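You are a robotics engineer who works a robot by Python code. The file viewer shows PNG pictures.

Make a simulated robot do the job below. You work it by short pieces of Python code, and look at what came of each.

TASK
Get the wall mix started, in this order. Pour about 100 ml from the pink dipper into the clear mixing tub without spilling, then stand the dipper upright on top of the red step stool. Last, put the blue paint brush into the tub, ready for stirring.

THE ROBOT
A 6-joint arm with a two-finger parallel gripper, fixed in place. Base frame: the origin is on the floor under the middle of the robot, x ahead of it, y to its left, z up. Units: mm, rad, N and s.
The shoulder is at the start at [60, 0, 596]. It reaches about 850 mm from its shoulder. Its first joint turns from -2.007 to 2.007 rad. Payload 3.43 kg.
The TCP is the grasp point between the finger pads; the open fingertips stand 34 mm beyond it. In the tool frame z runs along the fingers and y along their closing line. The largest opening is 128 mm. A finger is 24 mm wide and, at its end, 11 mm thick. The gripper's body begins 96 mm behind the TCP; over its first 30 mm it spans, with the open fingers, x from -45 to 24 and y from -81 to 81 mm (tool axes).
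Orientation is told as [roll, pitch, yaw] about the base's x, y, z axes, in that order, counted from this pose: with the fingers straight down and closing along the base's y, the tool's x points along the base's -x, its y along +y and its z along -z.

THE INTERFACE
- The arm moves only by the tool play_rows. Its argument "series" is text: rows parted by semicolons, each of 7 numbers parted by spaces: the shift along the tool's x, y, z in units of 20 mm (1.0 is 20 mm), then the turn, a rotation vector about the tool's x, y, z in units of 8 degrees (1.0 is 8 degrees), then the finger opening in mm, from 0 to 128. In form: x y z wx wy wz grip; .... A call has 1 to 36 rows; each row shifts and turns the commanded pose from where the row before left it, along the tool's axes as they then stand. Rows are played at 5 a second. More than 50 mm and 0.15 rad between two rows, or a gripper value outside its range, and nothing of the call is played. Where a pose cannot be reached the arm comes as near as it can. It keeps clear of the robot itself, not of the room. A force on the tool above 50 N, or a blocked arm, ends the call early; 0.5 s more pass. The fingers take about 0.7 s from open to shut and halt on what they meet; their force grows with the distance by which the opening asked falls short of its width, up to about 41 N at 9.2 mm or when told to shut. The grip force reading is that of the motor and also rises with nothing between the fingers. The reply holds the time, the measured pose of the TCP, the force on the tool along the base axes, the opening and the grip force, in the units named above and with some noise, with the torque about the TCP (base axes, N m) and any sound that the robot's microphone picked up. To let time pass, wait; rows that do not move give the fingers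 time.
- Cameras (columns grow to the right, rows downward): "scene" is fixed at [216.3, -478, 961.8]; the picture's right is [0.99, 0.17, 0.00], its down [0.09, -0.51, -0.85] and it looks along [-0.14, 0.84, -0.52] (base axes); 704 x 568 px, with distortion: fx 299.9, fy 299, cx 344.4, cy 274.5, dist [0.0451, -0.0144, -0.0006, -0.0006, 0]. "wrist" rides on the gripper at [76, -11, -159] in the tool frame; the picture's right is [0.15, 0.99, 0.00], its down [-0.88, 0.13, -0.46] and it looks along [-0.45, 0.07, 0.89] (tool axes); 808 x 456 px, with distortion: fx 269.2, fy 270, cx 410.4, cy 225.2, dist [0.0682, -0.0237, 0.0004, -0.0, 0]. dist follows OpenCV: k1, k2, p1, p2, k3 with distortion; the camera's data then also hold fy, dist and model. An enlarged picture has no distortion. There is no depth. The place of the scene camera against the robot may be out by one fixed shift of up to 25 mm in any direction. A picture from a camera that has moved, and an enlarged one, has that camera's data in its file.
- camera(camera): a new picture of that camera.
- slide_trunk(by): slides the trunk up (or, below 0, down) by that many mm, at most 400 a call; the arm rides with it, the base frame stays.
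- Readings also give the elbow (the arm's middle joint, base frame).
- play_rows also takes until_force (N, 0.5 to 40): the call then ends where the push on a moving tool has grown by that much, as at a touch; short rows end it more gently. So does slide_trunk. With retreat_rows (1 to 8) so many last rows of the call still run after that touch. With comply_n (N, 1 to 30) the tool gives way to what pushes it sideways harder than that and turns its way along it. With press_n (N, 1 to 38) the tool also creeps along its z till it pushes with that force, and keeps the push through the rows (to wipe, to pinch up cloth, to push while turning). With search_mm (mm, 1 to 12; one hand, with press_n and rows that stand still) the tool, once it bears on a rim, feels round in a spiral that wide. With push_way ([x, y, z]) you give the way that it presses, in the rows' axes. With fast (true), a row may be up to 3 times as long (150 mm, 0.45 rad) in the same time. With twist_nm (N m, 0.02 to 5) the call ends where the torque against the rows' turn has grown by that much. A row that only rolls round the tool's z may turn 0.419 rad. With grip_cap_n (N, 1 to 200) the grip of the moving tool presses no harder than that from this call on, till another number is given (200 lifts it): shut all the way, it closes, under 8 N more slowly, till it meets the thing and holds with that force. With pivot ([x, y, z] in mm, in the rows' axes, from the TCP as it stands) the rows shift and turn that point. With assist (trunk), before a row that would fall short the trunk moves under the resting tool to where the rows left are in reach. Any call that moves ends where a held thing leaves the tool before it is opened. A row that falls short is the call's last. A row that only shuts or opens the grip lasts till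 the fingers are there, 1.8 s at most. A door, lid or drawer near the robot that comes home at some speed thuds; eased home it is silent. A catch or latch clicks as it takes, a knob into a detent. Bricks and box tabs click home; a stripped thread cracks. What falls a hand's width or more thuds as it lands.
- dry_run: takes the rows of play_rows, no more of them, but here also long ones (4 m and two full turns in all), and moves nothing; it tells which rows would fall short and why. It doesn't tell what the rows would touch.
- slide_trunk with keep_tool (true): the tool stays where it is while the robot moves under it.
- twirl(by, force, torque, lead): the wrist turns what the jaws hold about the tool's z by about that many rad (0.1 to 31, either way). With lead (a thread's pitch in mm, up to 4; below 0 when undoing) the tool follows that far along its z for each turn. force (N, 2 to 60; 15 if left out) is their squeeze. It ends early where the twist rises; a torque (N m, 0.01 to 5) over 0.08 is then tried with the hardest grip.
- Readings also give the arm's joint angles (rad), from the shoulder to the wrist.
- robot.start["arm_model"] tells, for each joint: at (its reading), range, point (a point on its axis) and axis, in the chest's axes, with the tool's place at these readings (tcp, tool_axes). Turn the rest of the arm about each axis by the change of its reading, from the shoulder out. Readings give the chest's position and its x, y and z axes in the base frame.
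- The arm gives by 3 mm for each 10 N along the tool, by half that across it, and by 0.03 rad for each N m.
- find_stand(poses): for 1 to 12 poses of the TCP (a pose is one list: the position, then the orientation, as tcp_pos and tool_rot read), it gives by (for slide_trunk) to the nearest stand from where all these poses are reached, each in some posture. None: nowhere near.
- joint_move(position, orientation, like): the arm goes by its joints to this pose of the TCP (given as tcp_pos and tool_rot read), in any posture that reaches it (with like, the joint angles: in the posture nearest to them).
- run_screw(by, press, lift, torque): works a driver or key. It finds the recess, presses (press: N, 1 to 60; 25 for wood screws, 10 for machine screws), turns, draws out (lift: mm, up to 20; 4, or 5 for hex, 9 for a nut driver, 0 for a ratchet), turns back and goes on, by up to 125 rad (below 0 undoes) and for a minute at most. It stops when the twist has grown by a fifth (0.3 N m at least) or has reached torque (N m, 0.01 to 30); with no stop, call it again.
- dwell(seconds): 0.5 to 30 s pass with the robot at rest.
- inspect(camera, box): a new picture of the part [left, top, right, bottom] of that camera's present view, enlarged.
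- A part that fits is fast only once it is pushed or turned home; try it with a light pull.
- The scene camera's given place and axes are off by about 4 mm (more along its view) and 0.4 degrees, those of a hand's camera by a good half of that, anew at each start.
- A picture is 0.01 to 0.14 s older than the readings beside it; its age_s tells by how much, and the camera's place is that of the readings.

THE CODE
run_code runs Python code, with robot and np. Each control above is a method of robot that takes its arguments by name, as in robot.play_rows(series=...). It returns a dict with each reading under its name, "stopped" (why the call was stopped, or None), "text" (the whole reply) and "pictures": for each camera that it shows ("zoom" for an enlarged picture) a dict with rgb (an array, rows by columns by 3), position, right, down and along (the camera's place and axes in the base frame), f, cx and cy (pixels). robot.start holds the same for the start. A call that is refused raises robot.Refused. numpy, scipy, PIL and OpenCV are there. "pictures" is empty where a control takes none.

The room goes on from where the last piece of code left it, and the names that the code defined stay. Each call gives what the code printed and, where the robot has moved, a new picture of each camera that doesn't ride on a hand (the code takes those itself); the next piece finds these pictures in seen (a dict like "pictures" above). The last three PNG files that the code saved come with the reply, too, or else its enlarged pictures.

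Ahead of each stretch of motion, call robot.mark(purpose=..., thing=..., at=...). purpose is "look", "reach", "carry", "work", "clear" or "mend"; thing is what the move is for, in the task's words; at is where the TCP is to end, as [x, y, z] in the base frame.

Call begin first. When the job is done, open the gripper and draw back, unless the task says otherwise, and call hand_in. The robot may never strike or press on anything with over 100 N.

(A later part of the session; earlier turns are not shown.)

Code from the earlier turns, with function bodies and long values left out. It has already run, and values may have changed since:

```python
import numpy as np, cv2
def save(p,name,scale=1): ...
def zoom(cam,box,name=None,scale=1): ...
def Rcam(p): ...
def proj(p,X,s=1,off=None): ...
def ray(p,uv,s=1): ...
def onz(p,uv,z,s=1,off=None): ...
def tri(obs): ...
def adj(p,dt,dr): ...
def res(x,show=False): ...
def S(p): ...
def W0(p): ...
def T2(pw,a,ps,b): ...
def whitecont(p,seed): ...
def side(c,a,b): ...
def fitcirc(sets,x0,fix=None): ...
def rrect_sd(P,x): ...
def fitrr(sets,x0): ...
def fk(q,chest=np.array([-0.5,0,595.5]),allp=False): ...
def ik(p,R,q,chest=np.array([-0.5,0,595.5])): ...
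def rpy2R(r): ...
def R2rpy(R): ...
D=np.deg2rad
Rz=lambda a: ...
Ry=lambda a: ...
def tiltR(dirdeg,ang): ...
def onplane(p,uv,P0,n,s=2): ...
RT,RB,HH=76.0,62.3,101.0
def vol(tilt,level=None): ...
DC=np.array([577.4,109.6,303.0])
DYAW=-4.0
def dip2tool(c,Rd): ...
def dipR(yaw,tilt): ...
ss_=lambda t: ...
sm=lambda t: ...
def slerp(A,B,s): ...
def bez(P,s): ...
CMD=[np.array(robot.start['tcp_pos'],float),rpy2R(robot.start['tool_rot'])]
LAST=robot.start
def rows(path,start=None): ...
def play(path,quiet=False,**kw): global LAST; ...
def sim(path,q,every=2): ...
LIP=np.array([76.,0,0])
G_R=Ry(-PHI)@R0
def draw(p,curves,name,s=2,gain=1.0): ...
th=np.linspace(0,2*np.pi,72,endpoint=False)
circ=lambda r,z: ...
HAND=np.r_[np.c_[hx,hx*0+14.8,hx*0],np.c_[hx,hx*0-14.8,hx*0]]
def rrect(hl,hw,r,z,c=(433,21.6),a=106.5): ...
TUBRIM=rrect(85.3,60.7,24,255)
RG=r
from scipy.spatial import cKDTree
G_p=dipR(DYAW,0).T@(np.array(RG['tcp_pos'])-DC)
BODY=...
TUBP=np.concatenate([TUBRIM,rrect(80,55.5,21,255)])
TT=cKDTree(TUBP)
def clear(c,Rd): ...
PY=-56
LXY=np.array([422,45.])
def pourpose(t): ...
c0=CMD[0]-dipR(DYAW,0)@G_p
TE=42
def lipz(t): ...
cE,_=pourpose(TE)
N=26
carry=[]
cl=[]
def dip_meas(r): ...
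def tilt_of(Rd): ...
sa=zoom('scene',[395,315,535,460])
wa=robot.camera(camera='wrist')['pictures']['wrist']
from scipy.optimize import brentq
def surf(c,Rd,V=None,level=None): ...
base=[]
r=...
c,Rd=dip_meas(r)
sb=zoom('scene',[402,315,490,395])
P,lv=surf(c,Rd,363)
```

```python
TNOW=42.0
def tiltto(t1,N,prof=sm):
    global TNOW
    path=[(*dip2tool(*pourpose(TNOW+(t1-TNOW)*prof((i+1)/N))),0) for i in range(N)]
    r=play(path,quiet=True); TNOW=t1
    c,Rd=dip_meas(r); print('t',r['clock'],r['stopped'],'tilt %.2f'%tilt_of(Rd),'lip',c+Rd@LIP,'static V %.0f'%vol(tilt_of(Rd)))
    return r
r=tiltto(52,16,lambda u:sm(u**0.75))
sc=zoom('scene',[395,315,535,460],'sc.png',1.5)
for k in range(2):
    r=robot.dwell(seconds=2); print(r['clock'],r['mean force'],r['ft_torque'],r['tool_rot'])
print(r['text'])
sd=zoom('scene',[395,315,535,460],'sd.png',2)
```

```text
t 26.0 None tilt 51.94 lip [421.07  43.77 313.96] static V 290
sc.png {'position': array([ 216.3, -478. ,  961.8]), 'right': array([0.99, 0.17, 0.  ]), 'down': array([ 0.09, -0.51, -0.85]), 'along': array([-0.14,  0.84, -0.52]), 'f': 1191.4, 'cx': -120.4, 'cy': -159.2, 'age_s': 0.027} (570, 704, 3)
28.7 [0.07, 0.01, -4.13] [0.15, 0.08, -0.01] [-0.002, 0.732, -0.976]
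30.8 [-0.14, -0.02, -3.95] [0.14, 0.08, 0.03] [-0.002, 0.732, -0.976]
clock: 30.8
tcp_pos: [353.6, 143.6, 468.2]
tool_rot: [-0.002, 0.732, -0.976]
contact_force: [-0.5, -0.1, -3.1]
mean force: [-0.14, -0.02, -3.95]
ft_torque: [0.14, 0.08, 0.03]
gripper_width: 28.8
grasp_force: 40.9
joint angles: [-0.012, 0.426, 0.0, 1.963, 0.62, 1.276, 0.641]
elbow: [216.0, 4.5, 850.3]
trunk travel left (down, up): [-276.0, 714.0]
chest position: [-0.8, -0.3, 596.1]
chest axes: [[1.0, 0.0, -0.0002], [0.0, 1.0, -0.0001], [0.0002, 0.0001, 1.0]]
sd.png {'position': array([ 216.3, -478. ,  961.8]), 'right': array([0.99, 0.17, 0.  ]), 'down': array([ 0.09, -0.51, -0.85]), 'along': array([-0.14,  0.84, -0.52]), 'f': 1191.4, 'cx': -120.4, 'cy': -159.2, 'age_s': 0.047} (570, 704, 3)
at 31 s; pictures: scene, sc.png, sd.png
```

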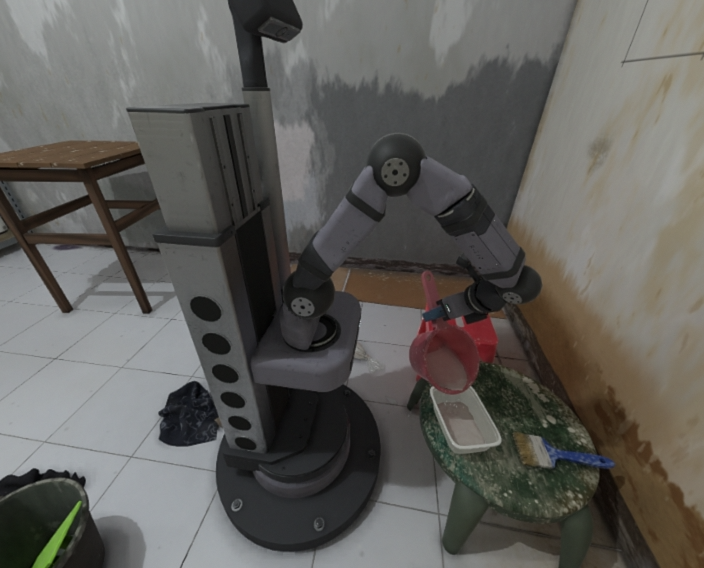

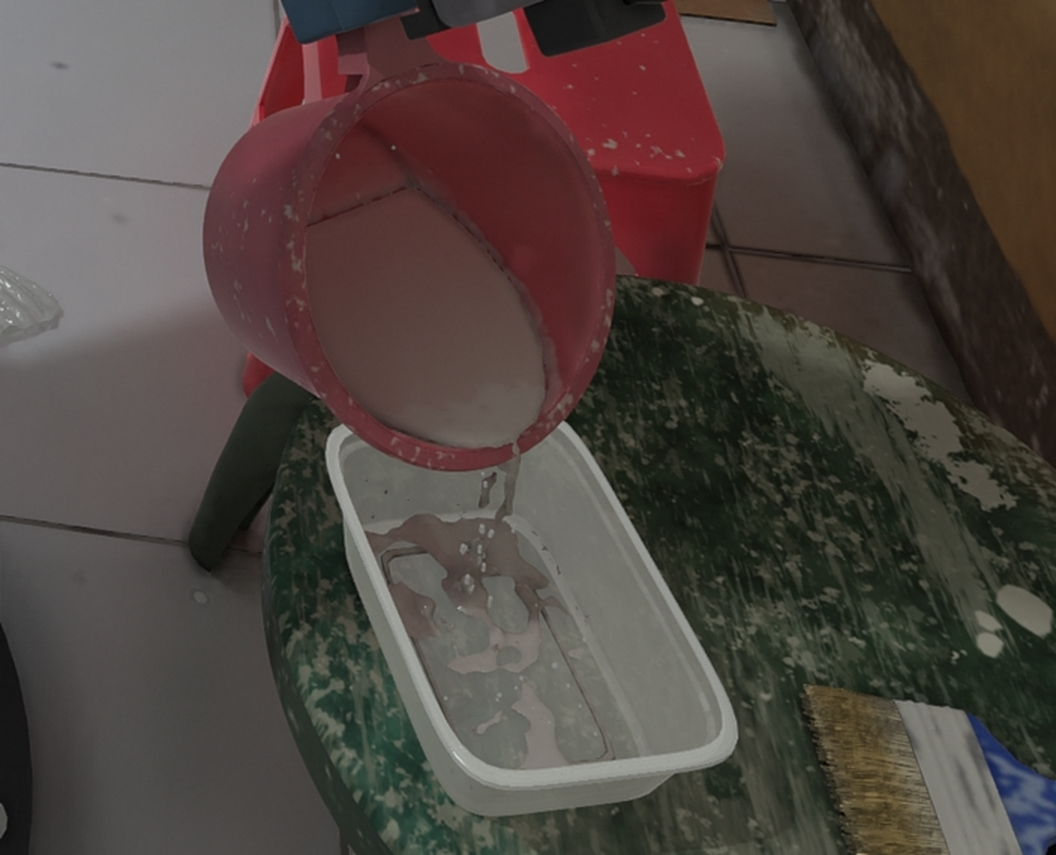

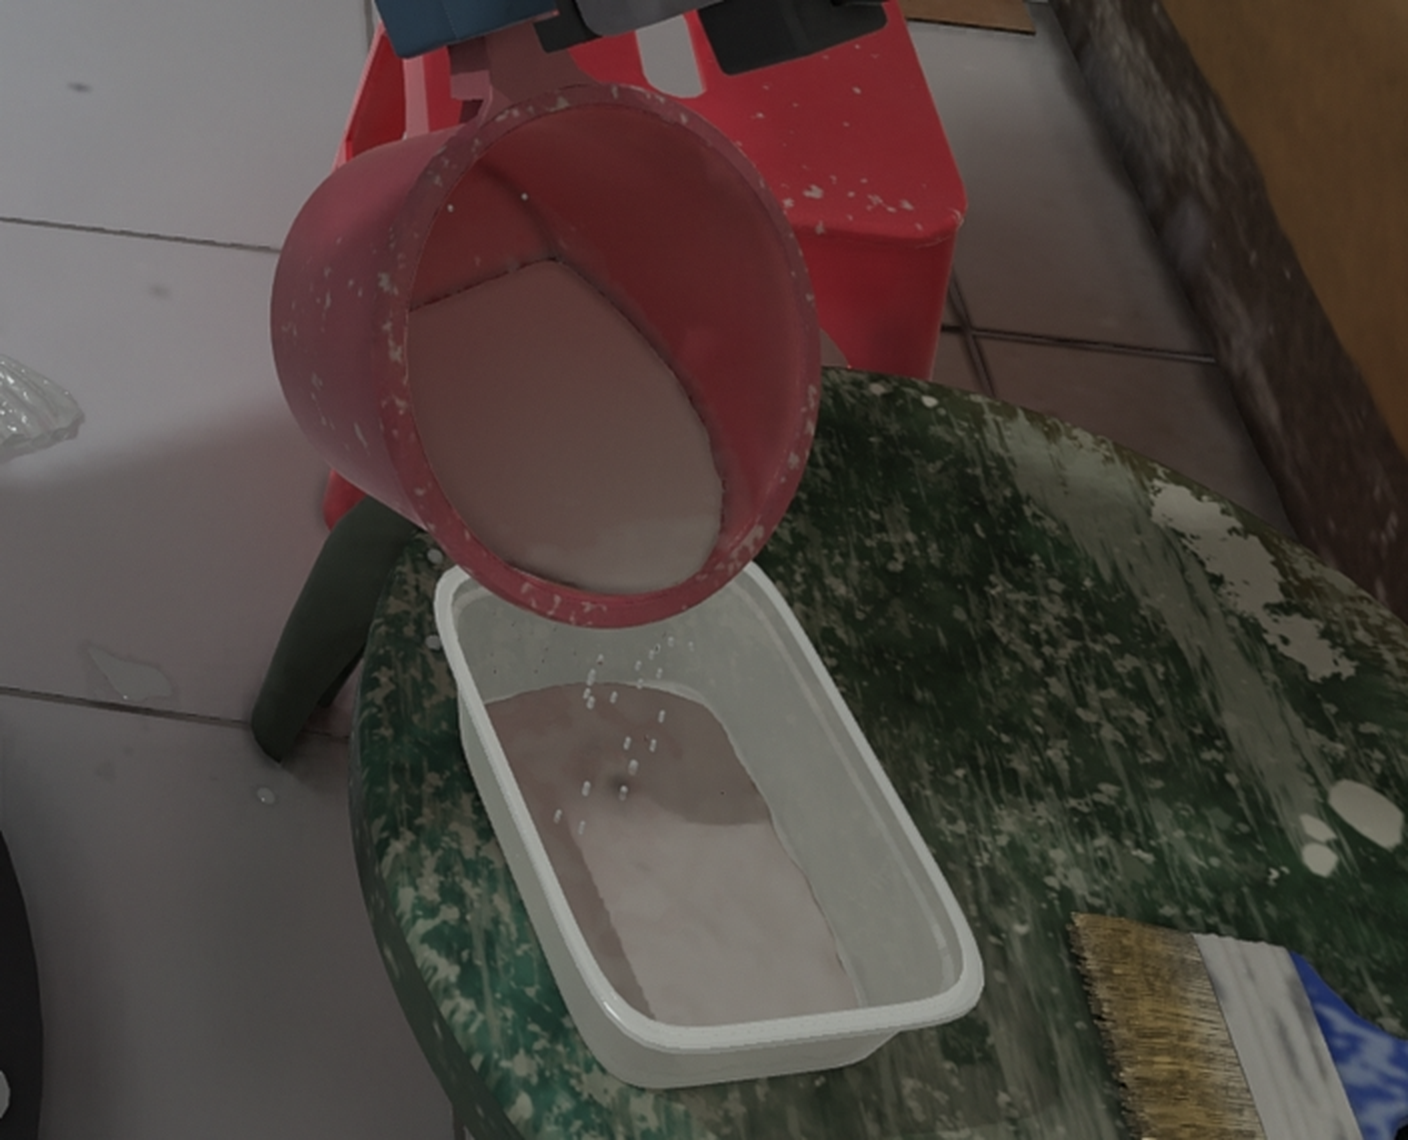

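```python
L0=np.r_[LXY,lipz(52)]; L1=np.array([454.5,-8.5,311.]); Rd=dipR(PY,52)
N=9; path=[]; cl=[]
for i in range(N):
    u=(i+1)/N; L=L0+(L1-L0)*sm(u); L[2]=L0[2]+6*sm(u/0.35)+(L1[2]-L0[2]-6)*sm((u-0.6)/0.4)
    c=L-Rd@LIP; path.append((*dip2tool(c,Rd),0)); cl.append(clear(c,Rd)[0])
print(np.array(cl)); assert min(cl)>8
robot.mark(purpose='work',thing='pink dipper',at=[float(v) for v in path[-1][0]])
r=play(path)
LXY=L1[:2].copy()
def lipz(t): return np.interp(t,[30,40,44,48,52,55],[358,335,326,318,311,306])
se=zoom('scene',[395,315,535,460],'se.png',2); RE=r
```

```text
[16.26 15.63 12.94 10.33 11.1  13.83 14.77 12.33 10.82]
clock: 33.3
tcp_pos: [387.0, 89.0, 467.1]
tool_rot: [-0.003, 0.731, -0.974]
contact_force: [-0.1, 0.5, -4.0]
ft_torque: [0.11, 0.07, 0.01]
gripper_width: 28.8
grasp_force: 41.1
joint angles: [0.115, 0.525, 0.0, 1.801, 0.539, 1.379, 0.597]
elbow: [235.7, -20.9, 837.7]
joints allow a turn about the tool's z of: [2.269, -3.491]
trunk travel left (down, up): [-276.0, 714.0]
chest position: [-0.8, -0.3, 596.1]
chest axes: [[1.0, 0.0, -0.0003], [0.0, 1.0, 0.0], [0.0003, 0.0, 1.0]]
err [-0.25 -2.21  1.83] [-0.17  0.04  0.31]
se.png {'position': array([ 216.3, -478. ,  961.8]), 'right': array([0.99, 0.17, 0.  ]), 'down': array([ 0.09, -0.51, -0.85]), 'along': array([-0.14,  0.84, -0.52]), 'f': 1191.4, 'cx': -120.4, 'cy': -159.2, 'age_s': 0.041} (570, 704, 3)
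at 34 s; pictures: scene, se.png
```

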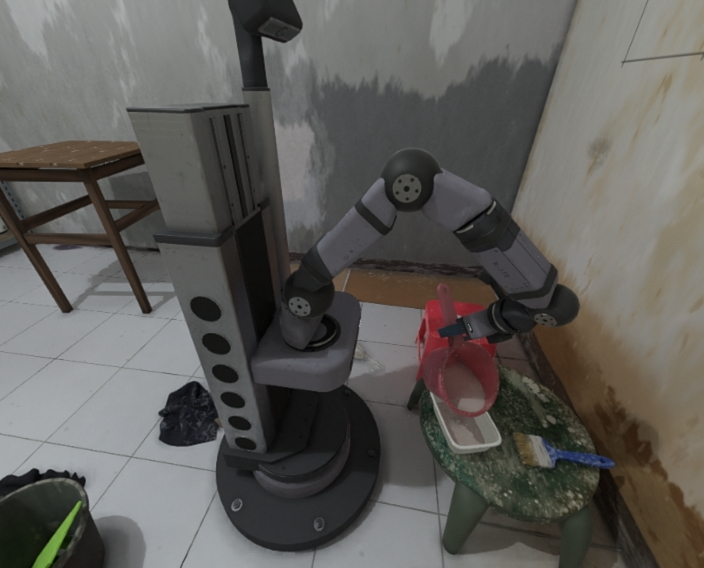

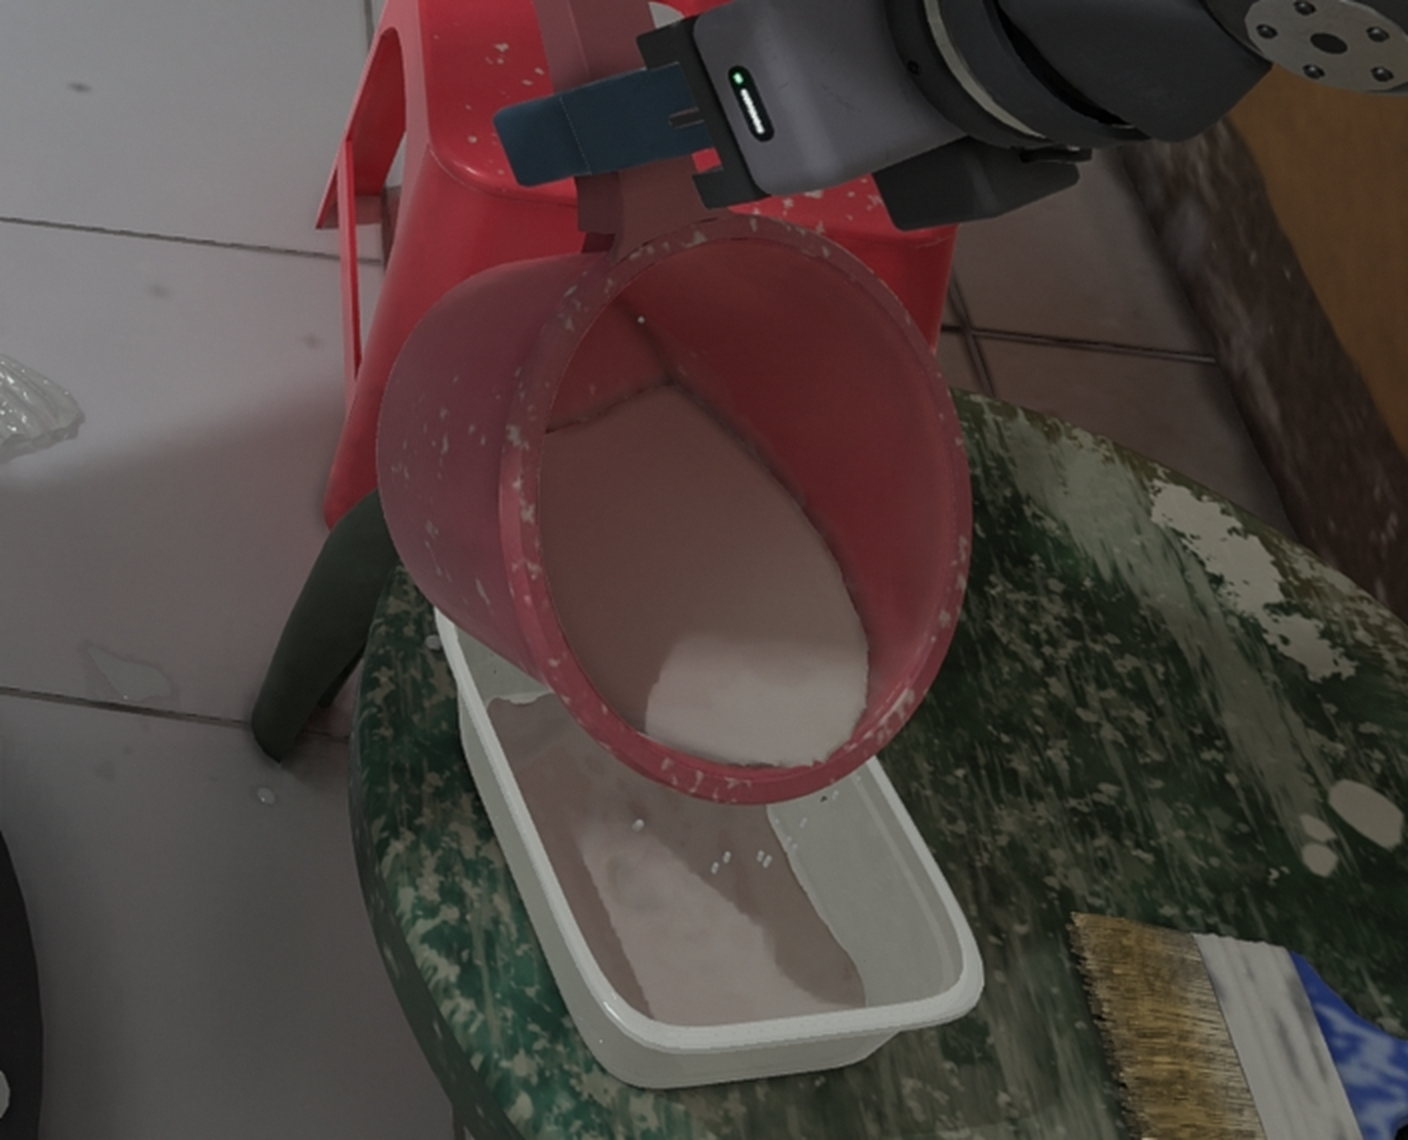

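```python
r=tiltto(54.5,4); T2_=r['clock']
WL=[(26.7,28.7,-4.13),(28.8,30.8,-3.95)]
for k in range(2):
    r=robot.dwell(seconds=2.5); print(r['clock'],r['mean force'],r['ft_torque'],r['tool_rot']); WL.append((r['clock']-2.5,r['clock'],r['mean force'][2]))
    if k==0: sf0=zoom('scene',[395,315,535,460])
sf=zoom('scene',[395,315,535,460]); RF=r
save(sf0,'sf0.png',1.5); save(sf,'sf.png',2)
```

```text
t 37.7 None tilt 54.63 lip [451.27 -11.69 306.47] static V 246
40.3 [0.03, -0.11, -3.81] [0.09, 0.06, -0.03] [0.001, 0.774, -0.973]
None {'position': array([ 216.3, -478. ,  961.8]), 'right': array([0.99, 0.17, 0.  ]), 'down': array([ 0.09, -0.51, -0.85]), 'along': array([-0.14,  0.84, -0.52]), 'f': 1191.4, 'cx': -120.4, 'cy': -159.2, 'age_s': 0.043} (570, 704, 3)
43.1 [0.17, 0.07, -3.63] [0.12, 0.05, 0.01] [0.001, 0.774, -0.973]
None {'position': array([ 216.3, -478. ,  961.8]), 'right': array([0.99, 0.17, 0.  ]), 'down': array([ 0.09, -0.51, -0.85]), 'along': array([-0.14,  0.84, -0.52]), 'f': 1191.4, 'cx': -120.4, 'cy': -159.2, 'age_s': 0.023} (570, 704, 3)
at 43 s; pictures: scene, sf0.png, sf.png
```

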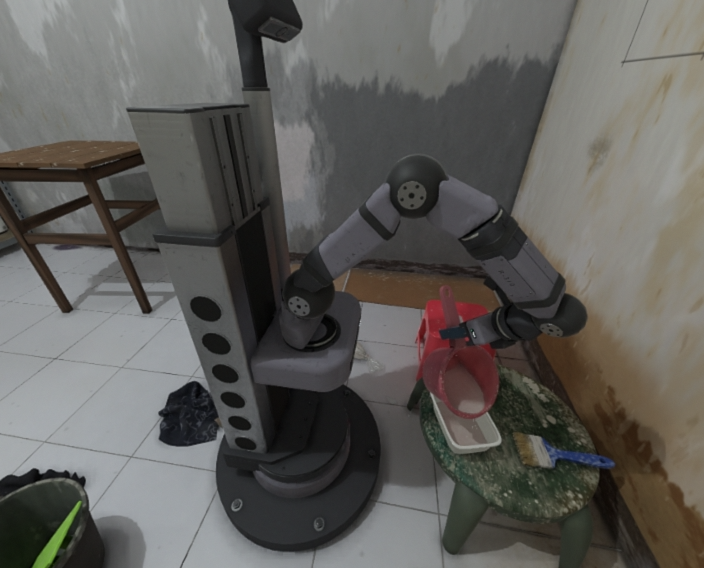

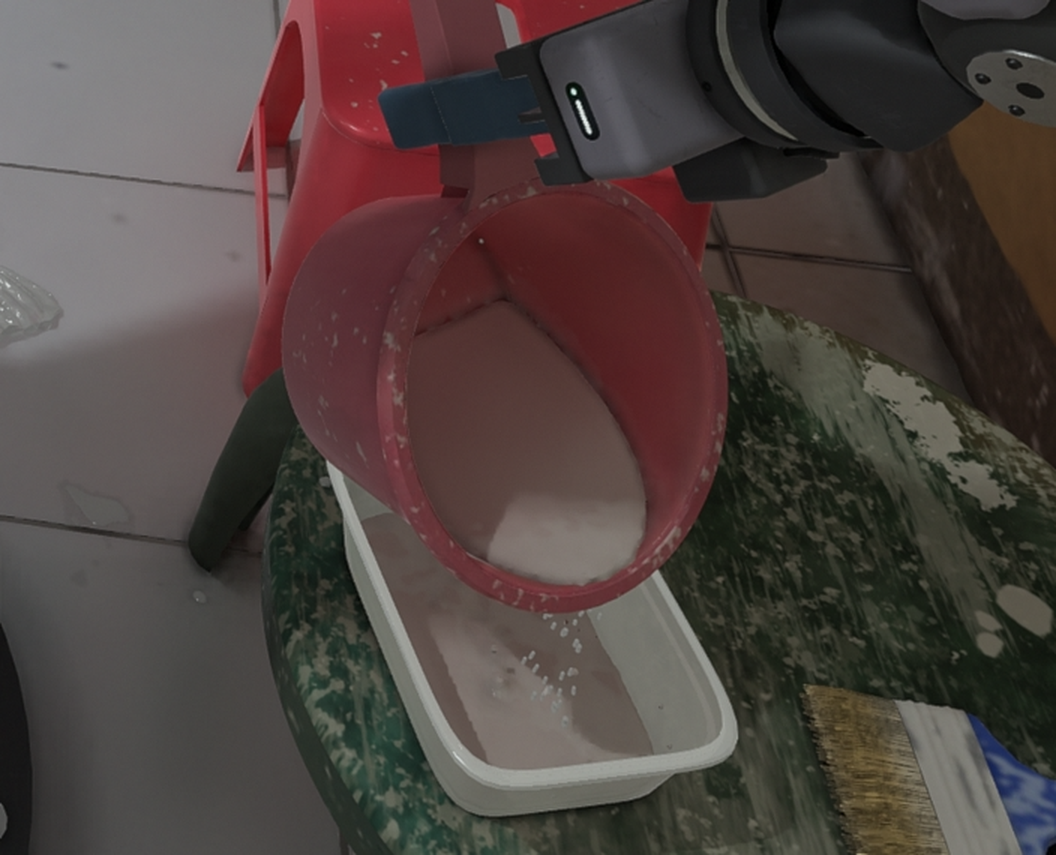

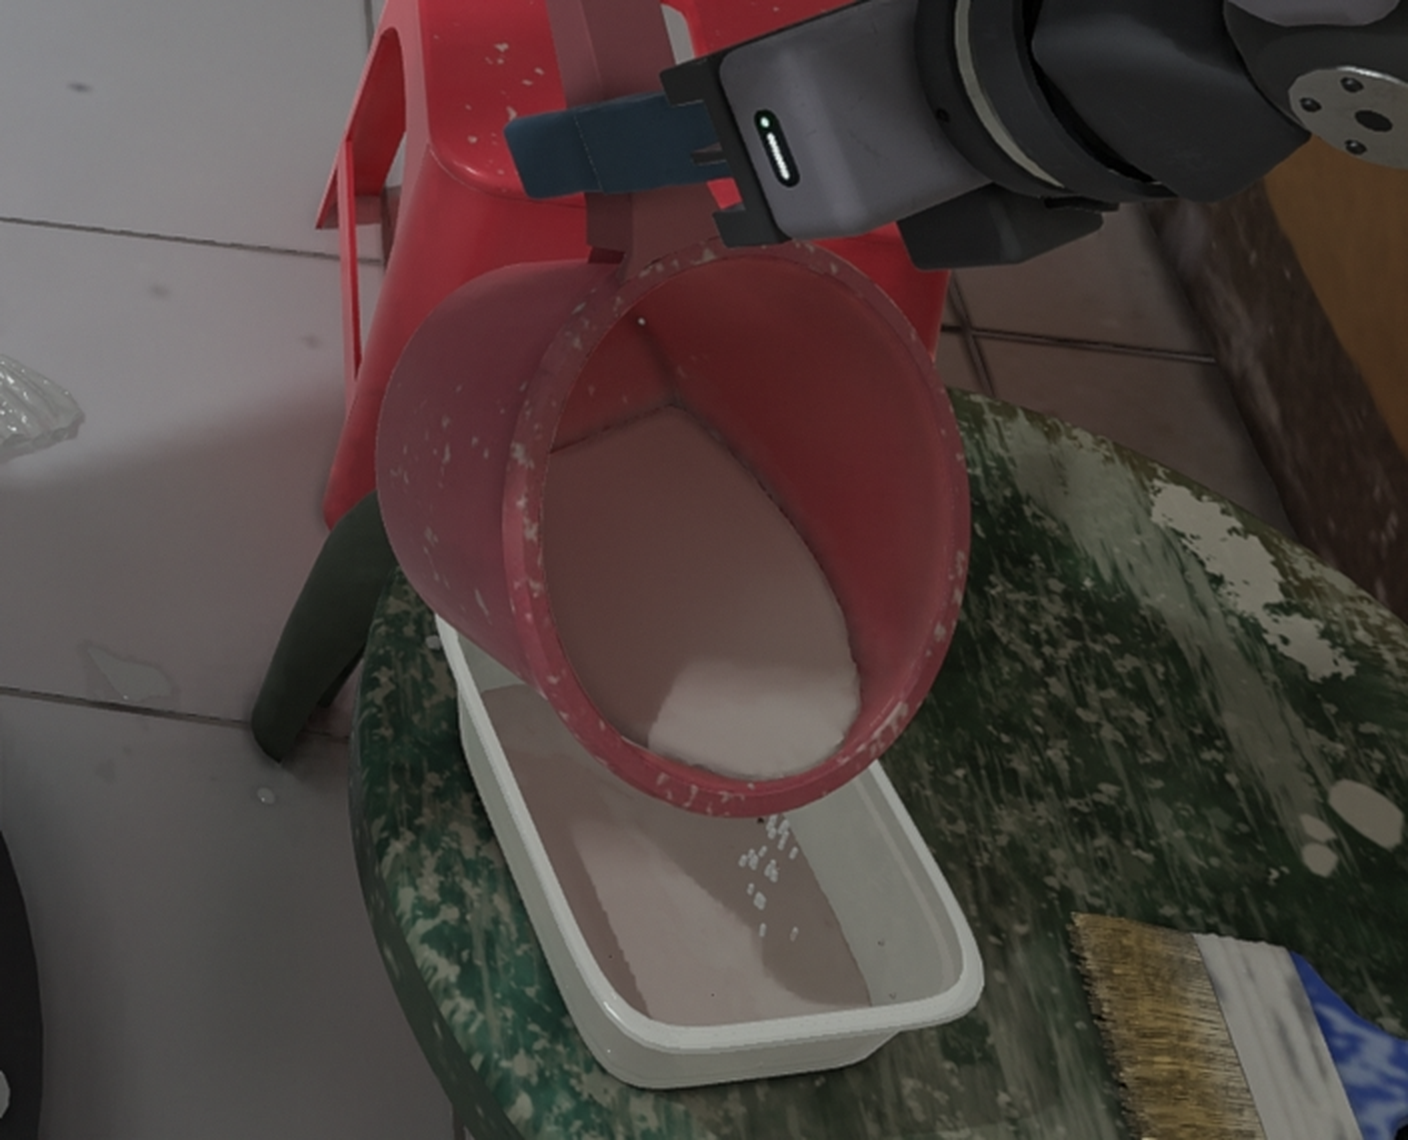

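```python
r=robot.dwell(seconds=6); print(r['clock'],r['mean force'],r['ft_torque'],r['tool_rot']); WL.append((r['clock']-6,r['clock'],r['mean force'][2]))
sg=zoom('scene',[418,338,506,420]); c,Rd=dip_meas(r); RGm=r
st=zoom('scene',[432,395,507,455],'st.png',2)
P,lv=surf(c,Rd,263)
draw(S(sg),[(circ(76,0)@Rd.T+c,(0,255,0)),(circ(RB,-HH)@Rd.T+c,(0,255,255)),(P,(0,0,255))],'sg.png',gain=1.5)
def chordV(p,uv,rr):
    c,Rd=dip_meas(rr); X=onplane(S(p),uv,c+Rd@[0,0,-HH],Rd[:,2]); lv=X[:,2]-c[2]
    return [round(vol(tilt_of(Rd),l)) for l in lv]
print(chordV(sb,[(386,490),(620,405)],{'tcp_pos':[340.1,163.9,465.0],'tool_rot':[-0.001,0.556,-0.976]}))
print(chordV(sd,[(411,311),(540,262)],{'tcp_pos':[353.6,143.6,468.2],'tool_rot':[-0.002,0.732,-0.976]}))
print(chordV(se,[(547,432),(665,385)],RE)); print(chordV(sf,[(551,453),(665,407)],RF))
```

```text
52.5 [-0.04, -0.08, -3.5] [0.09, 0.05, 0.0] [0.001, 0.774, -0.973]
None {'position': array([ 216.3, -478. ,  961.8]), 'right': array([0.99, 0.17, 0.  ]), 'down': array([ 0.09, -0.51, -0.85]), 'along': array([-0.14,  0.84, -0.52]), 'f': 2095.9, 'cx': -460.8, 'cy': -440.0, 'age_s': 0.029} (570, 704, 3)
st.png {'position': array([ 216.3, -478. ,  961.8]), 'right': array([0.99, 0.17, 0.  ]), 'down': array([ 0.09, -0.51, -0.85]), 'along': array([-0.14,  0.84, -0.52]), 'f': 2860.1, 'cx': -823.4, 'cy': -1133.1, 'age_s': 0.022} (570, 704, 3)
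[343, 338]
[294, 291]
[303, 294]
[259, 253]
at 53 s; pictures: scene, st.png, sg.png
```

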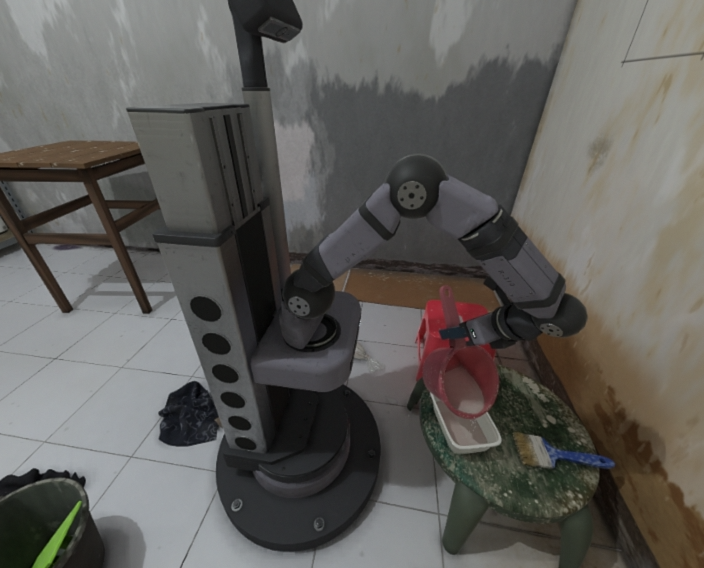

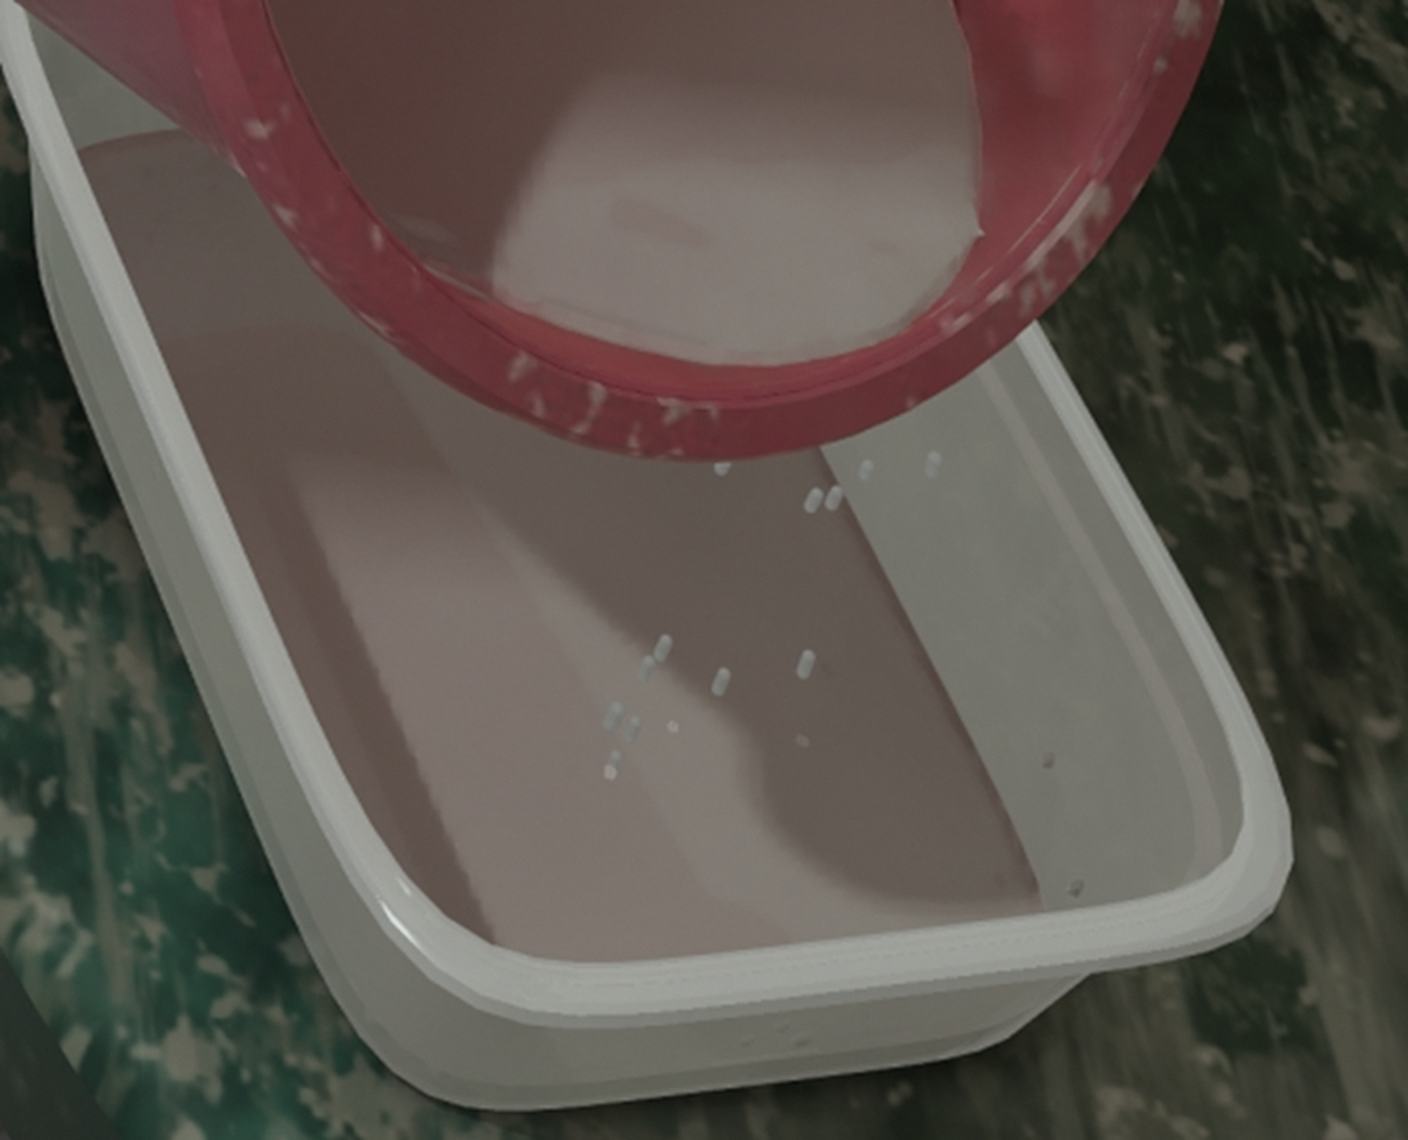

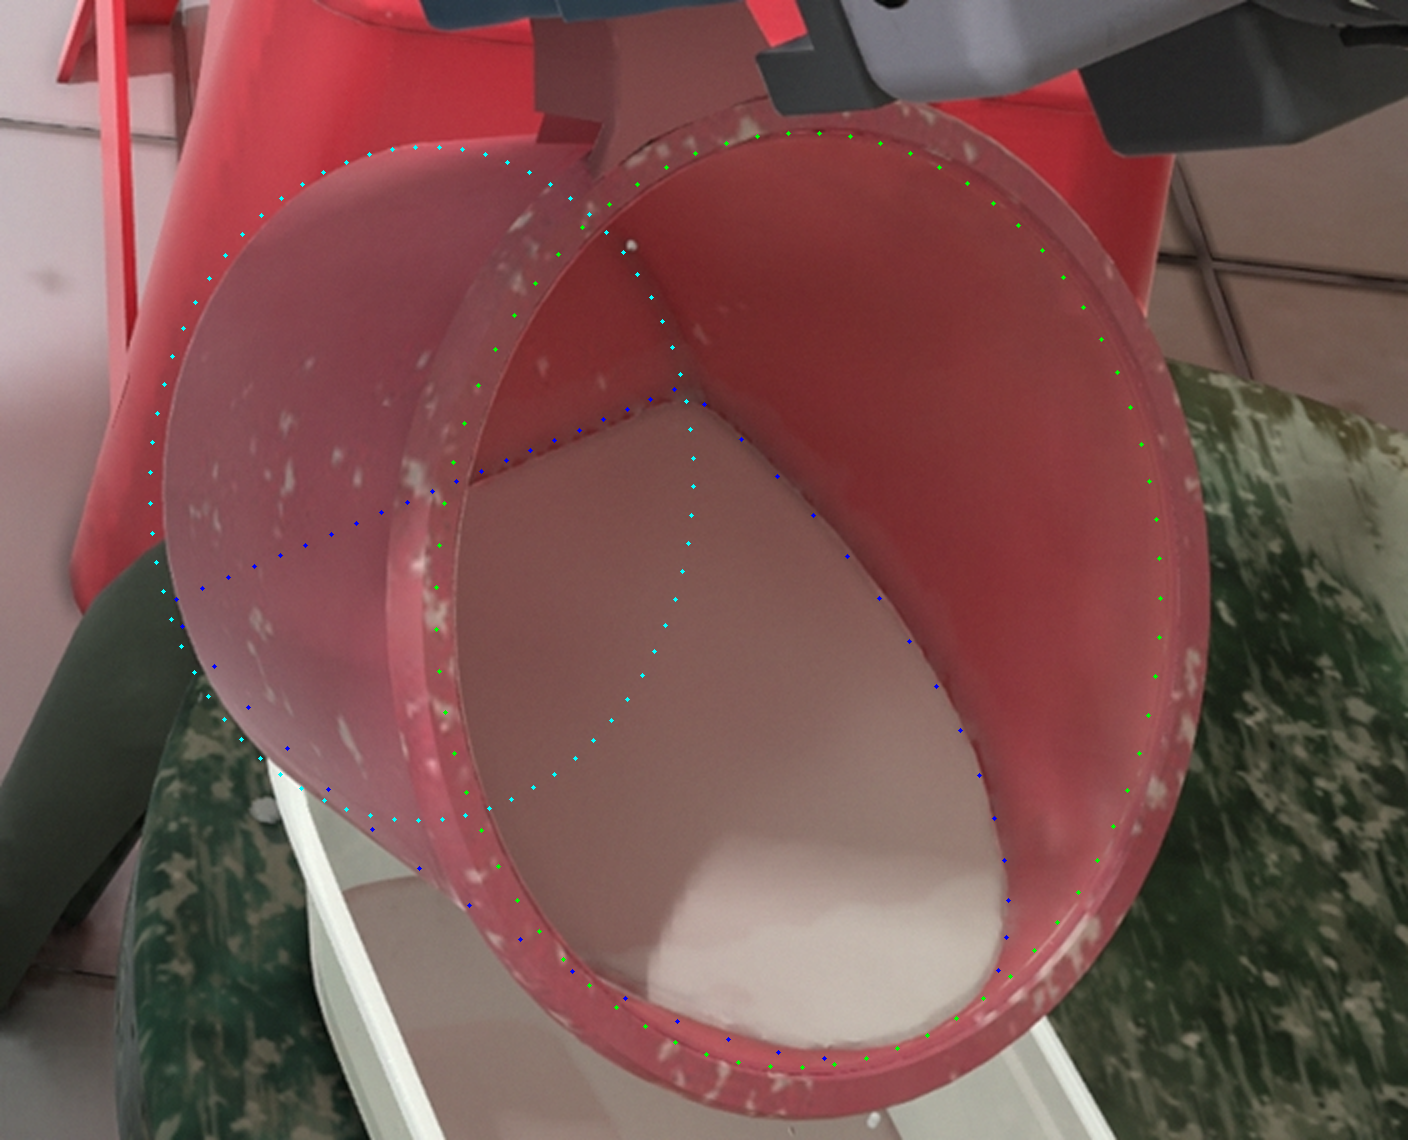

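```python
def lipz(t): return np.interp(t,[30,40,44,48,52,55],[360,339,329,320,312,306.5])
print([round(clear(*pourpose(t))[0],1) for t in (55,52,48,44,42)])
r=tiltto(55.0,2)
r=robot.dwell(seconds=2.5); print(r['clock'],r['mean force'])
r=tiltto(42,10)
after=[]
r=robot.dwell(seconds=6); print(r['text']); after.append(r['mean force']); RH=r
c,Rd=dip_meas(r)
sh=zoom('scene',[416,330,504,410])
P,lv=surf(c,Rd,263)
draw(S(sh),[(circ(76,0)@Rd.T+c,(0,255,0)),(circ(RB,-HH)@Rd.T+c,(0,255,255)),(P,(0,0,255))],'sh.png',gain=1.5)
si=zoom('scene',[395,315,535,460],'si.png',2)
```

```text
[np.float64(11.2), np.float64(11.8), np.float64(13.4), np.float64(16.4), np.float64(18.3)]
t 53.8 None tilt 54.92 lip [451.47 -11.43 306.31] static V 241
56.4 [-0.02, 0.14, -3.43]
t 58.7 None tilt 42.03 lip [452.78 -10.11 333.79] static V 493
clock: 64.8
tcp_pos: [371.2, 109.7, 464.9]
tool_rot: [0.001, 0.559, -0.974]
contact_force: [-0.5, -0.5, -2.5]
mean force: [-0.04, -0.01, -3.45]
ft_torque: [0.18, 0.1, 0.0]
gripper_width: 28.4
grasp_force: 40.8
joint angles: [0.0, 0.375, 0.0, 1.95, 0.492, 1.199, 0.703]
elbow: [201.5, 1.1, 860.2]
trunk travel left (down, up): [-276.0, 714.0]
chest position: [-0.8, -0.3, 596.1]
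chest axes: [[1.0, 0.0, -0.0002], [0.0, 1.0, 0.0], [0.0002, 0.0, 1.0]]
None {'position': array([ 216.3, -478. ,  961.8]), 'right': array([0.99, 0.17, 0.  ]), 'down': array([ 0.09, -0.51, -0.85]), 'along': array([-0.14,  0.84, -0.52]), 'f': 2147.6, 'cx': -467.4, 'cy': -394.7, 'age_s': 0.035} (570, 704, 3)
si.png {'position': array([ 216.3, -478. ,  961.8]), 'right': array([0.99, 0.17, 0.  ]), 'down': array([ 0.09, -0.51, -0.85]), 'along': array([-0.14,  0.84, -0.52]), 'f': 1191.4, 'cx': -120.4, 'cy': -159.2, 'age_s': 0.035} (570, 704, 3)
at 65 s; pictures: scene, sh.png, si.png
```

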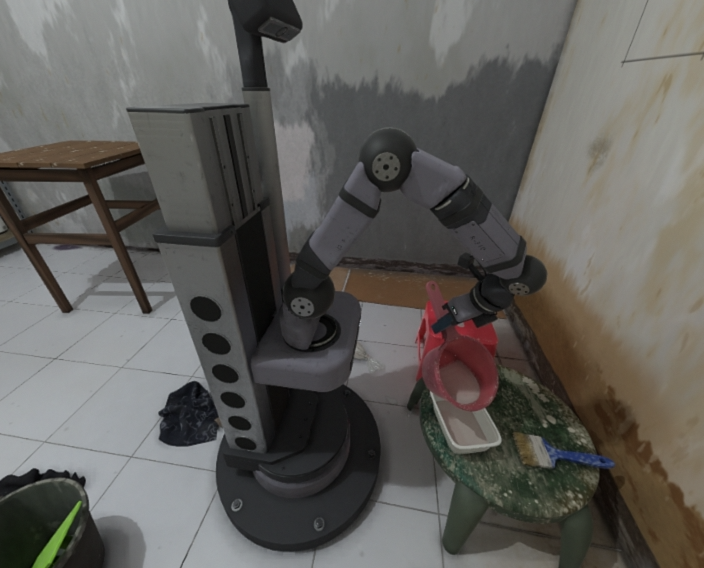

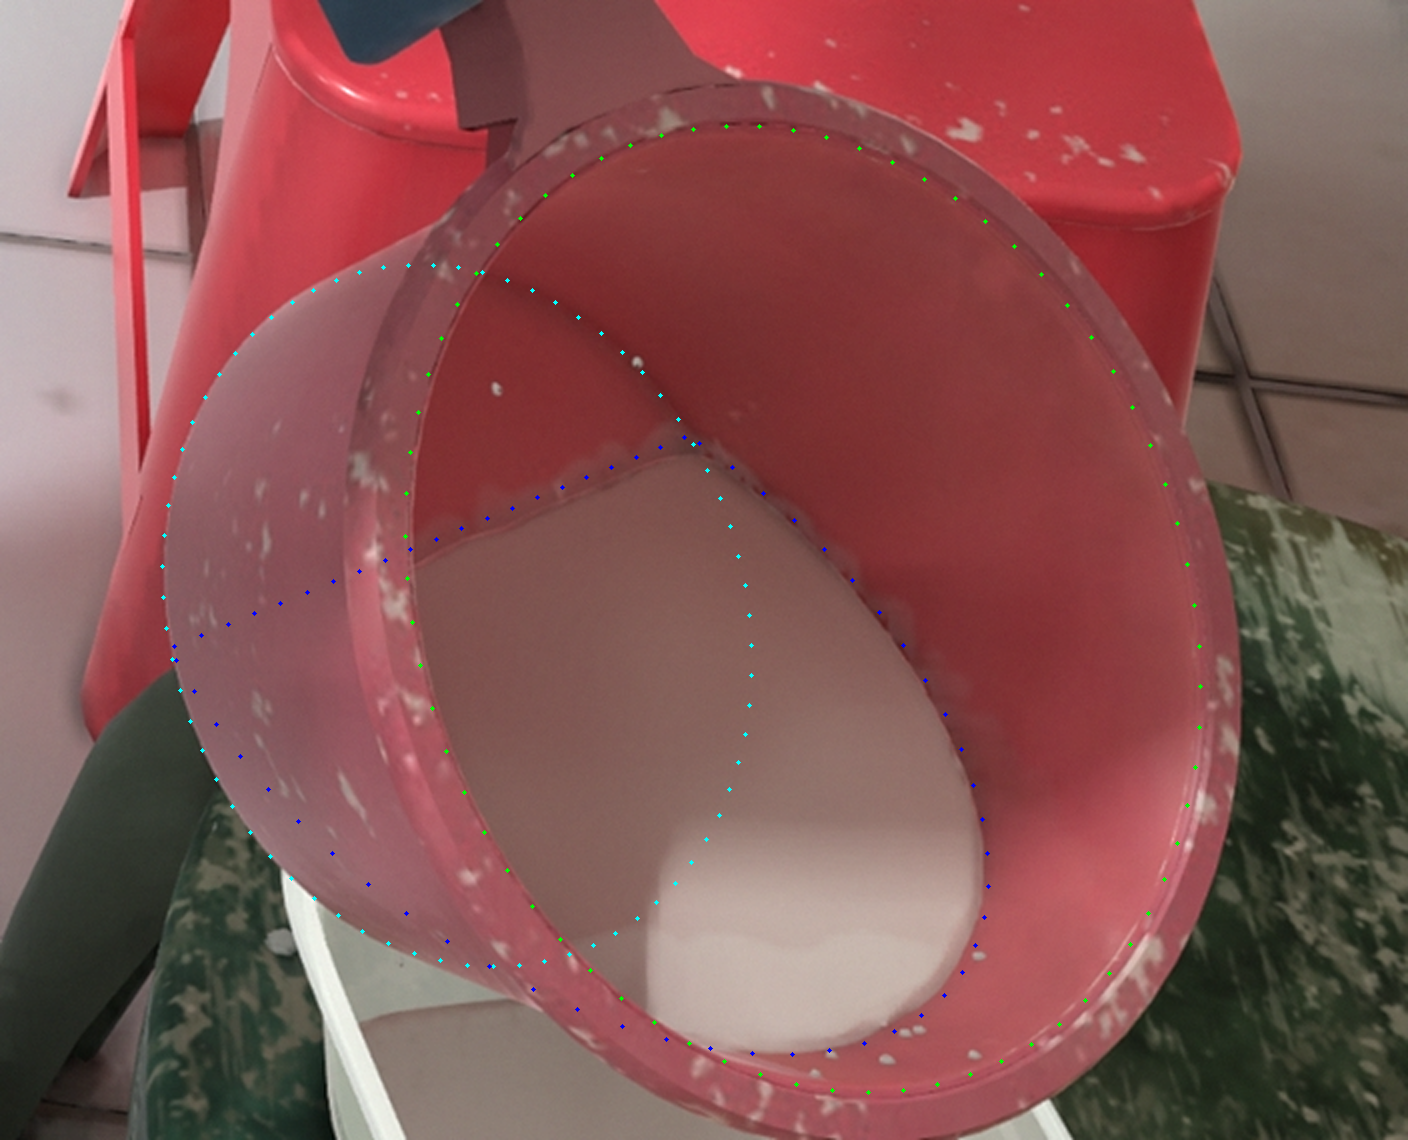

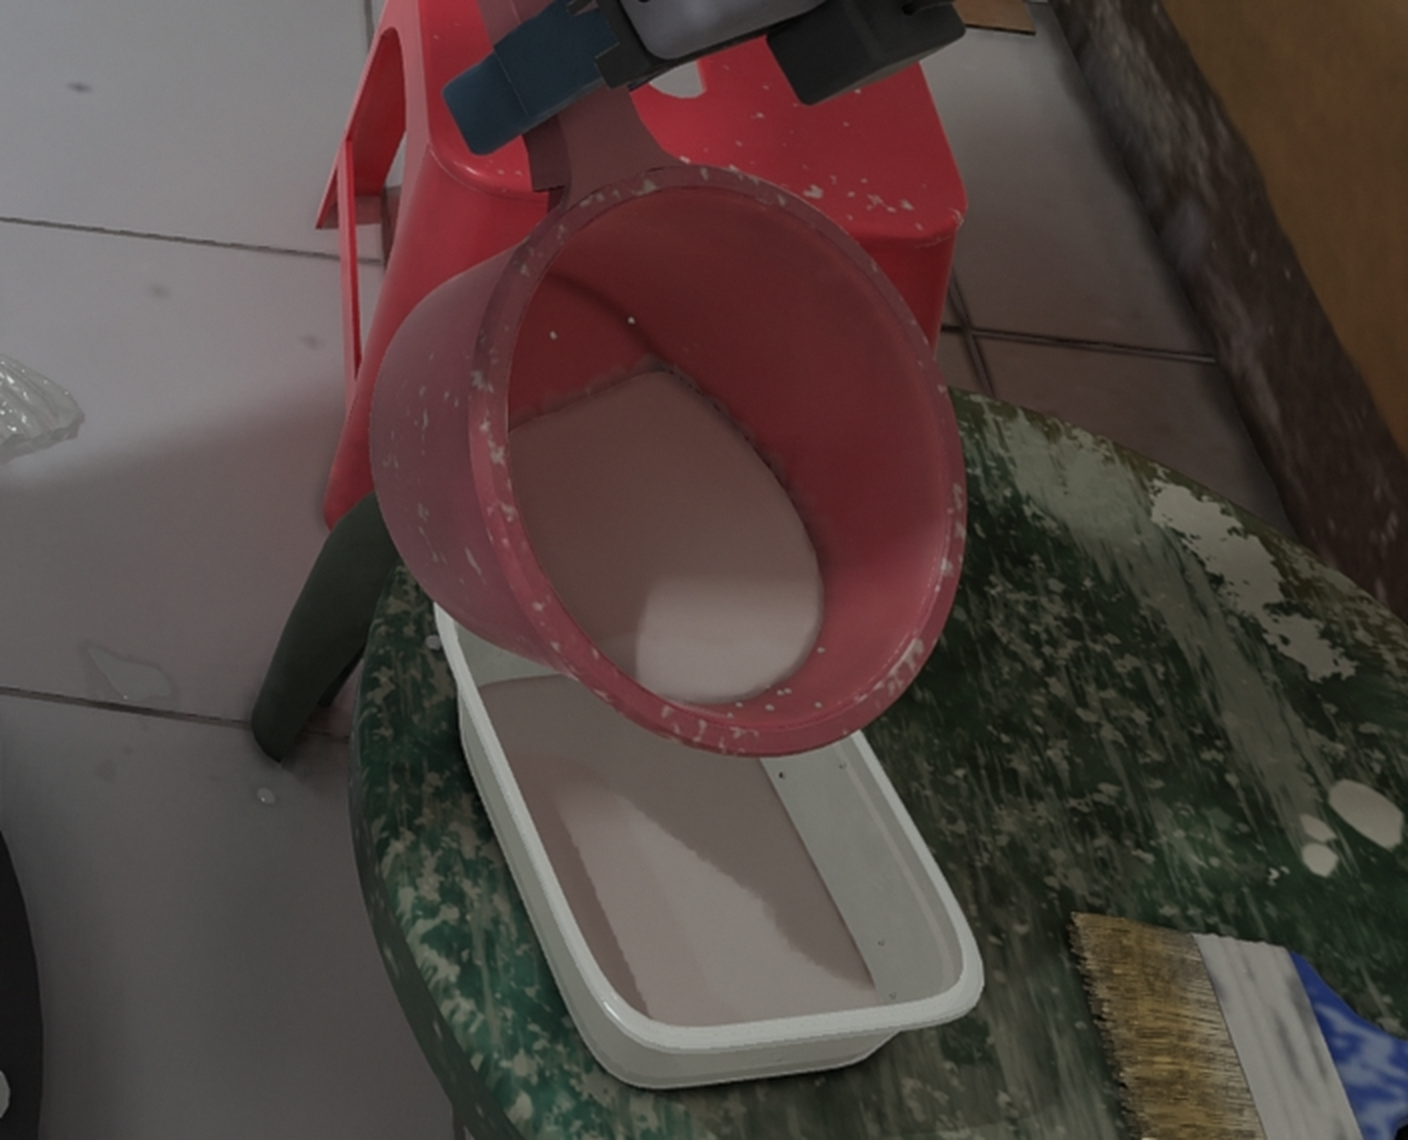

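```python
print(chordV(sh,[(415,568),(660,460)],RH))
c0,_=pourpose(42); SC=np.array([490,422,336.8]); SY=-6; c1=SC+[0,0,12]
N=28; path=[]; info=[]
for i in range(N):
    u=(i+1)/N
    t=42*(1-sm(u/0.45)); yaw=PY+(SY-PY)*sm((u-0.15)/0.7); s=sm(u/0.9)**1.35
    c=bez([c0,c0+[-20,70,0],c1+[-15,-80,0],c1],s)
    c[2]=c0[2]+(400-c0[2])*sm(u/0.2)+(c1[2]-400)*sm((u-0.5)/0.5)
    Rd=dipR(yaw,t); path.append((*dip2tool(c,Rd),0)); info.append(np.r_[t,c,clear(c,Rd)])
info=np.array(info); print(info[1::2]); assert info[:,4].min()>15
d=robot.dry_run(series=rows(path))['text']; print(d); assert 'every row is in reach' in d
robot.mark(purpose='carry',thing='pink dipper',at=[float(v) for v in dip2tool(SC,dipR(SY,0))[0]])
r=play(path)
c,Rd=dip_meas(r); print(c,tilt_of(Rd))
sj=zoom('scene',[405,255,525,365])
STOOL=rrect(112,112,30,232.5,(490,422.5),0)
draw(S(sj),[(circ(76,0)@Rd.T+c,(0,255,0)),(circ(64,232.5)+[c[0],c[1],0],(0,255,255)),(STOOL,(255,255,0))],'sj.png',gain=1.4)
wj=robot.camera(camera='wrist')['pictures']['wrist']
draw(wj,[(circ(64,232.5)+[c[0],c[1],0],(0,255,255)),(STOOL,(255,255,0))],'wj.png')
```

```text
[236, 245]
[[ 39.16 422.66  39.25 389.27  21.75 267.9 ]
 [ 31.99 421.53  44.19 397.    28.65 274.62]
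 [ 22.5  419.96  55.99 400.    33.17 279.23]
 [ 12.71 419.56  77.9  400.    32.74 284.36]
 [  4.63 422.37 112.61 400.    36.31 291.14]
 [  0.28 429.76 160.55 400.    40.73 295.69]
 [  0.   441.54 218.39 400.    57.13 296.  ]
 [  0.   455.79 279.3  397.16 107.37 293.16]
 [  0.   469.56 334.88 389.85 159.54 285.85]
 [  0.   480.26 378.2  379.85 201.58 275.85]
 [  0.   486.76 406.21 368.95 228.42 264.95]
 [  0.   489.59 419.83 358.95 240.83 254.95]
 [  0.   490.   422.   351.64 241.93 247.64]
 [  0.   490.   422.   348.8  240.9  244.8 ]]
every row is in reach
clock: 70.9
tcp_pos: [368.1, 431.1, 349.4]
tool_rot: [-0.001, -0.172, -0.106]
contact_force: [0.4, 0.3, -3.7]
ft_torque: [0.08, 0.39, -0.02]
gripper_width: 28.4
grasp_force: 41.1
joint angles: [-1.025, 0.885, 0.0, 1.356, -0.209, 0.838, 1.267]
elbow: [190.0, 218.1, 757.1]
joints allow a turn about the tool's z of: [1.745, -4.189]
trunk travel left (down, up): [-276.0, 714.0]
chest position: [-0.8, -0.2, 596.1]
chest axes: [[1.0, 0.0, -0.0003], [0.0, 1.0, -0.0002], [0.0003, 0.0002, 1.0]]
err [-2.95 -3.4   0.4 ] [-0.04  0.15 -0.08]
[487.03 418.42 348.9 ] 0.15571373259773733
None {'position': array([ 216.3, -478. ,  961.8]), 'right': array([0.99, 0.17, 0.  ]), 'down': array([ 0.09, -0.51, -0.85]), 'along': array([-0.14,  0.84, -0.52]), 'f': 1554.8, 'cx': -266.7, 'cy': 101.2, 'age_s': 0.022} (570, 704, 3)
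at 71 s; pictures: scene, sj.png, wj.png
```

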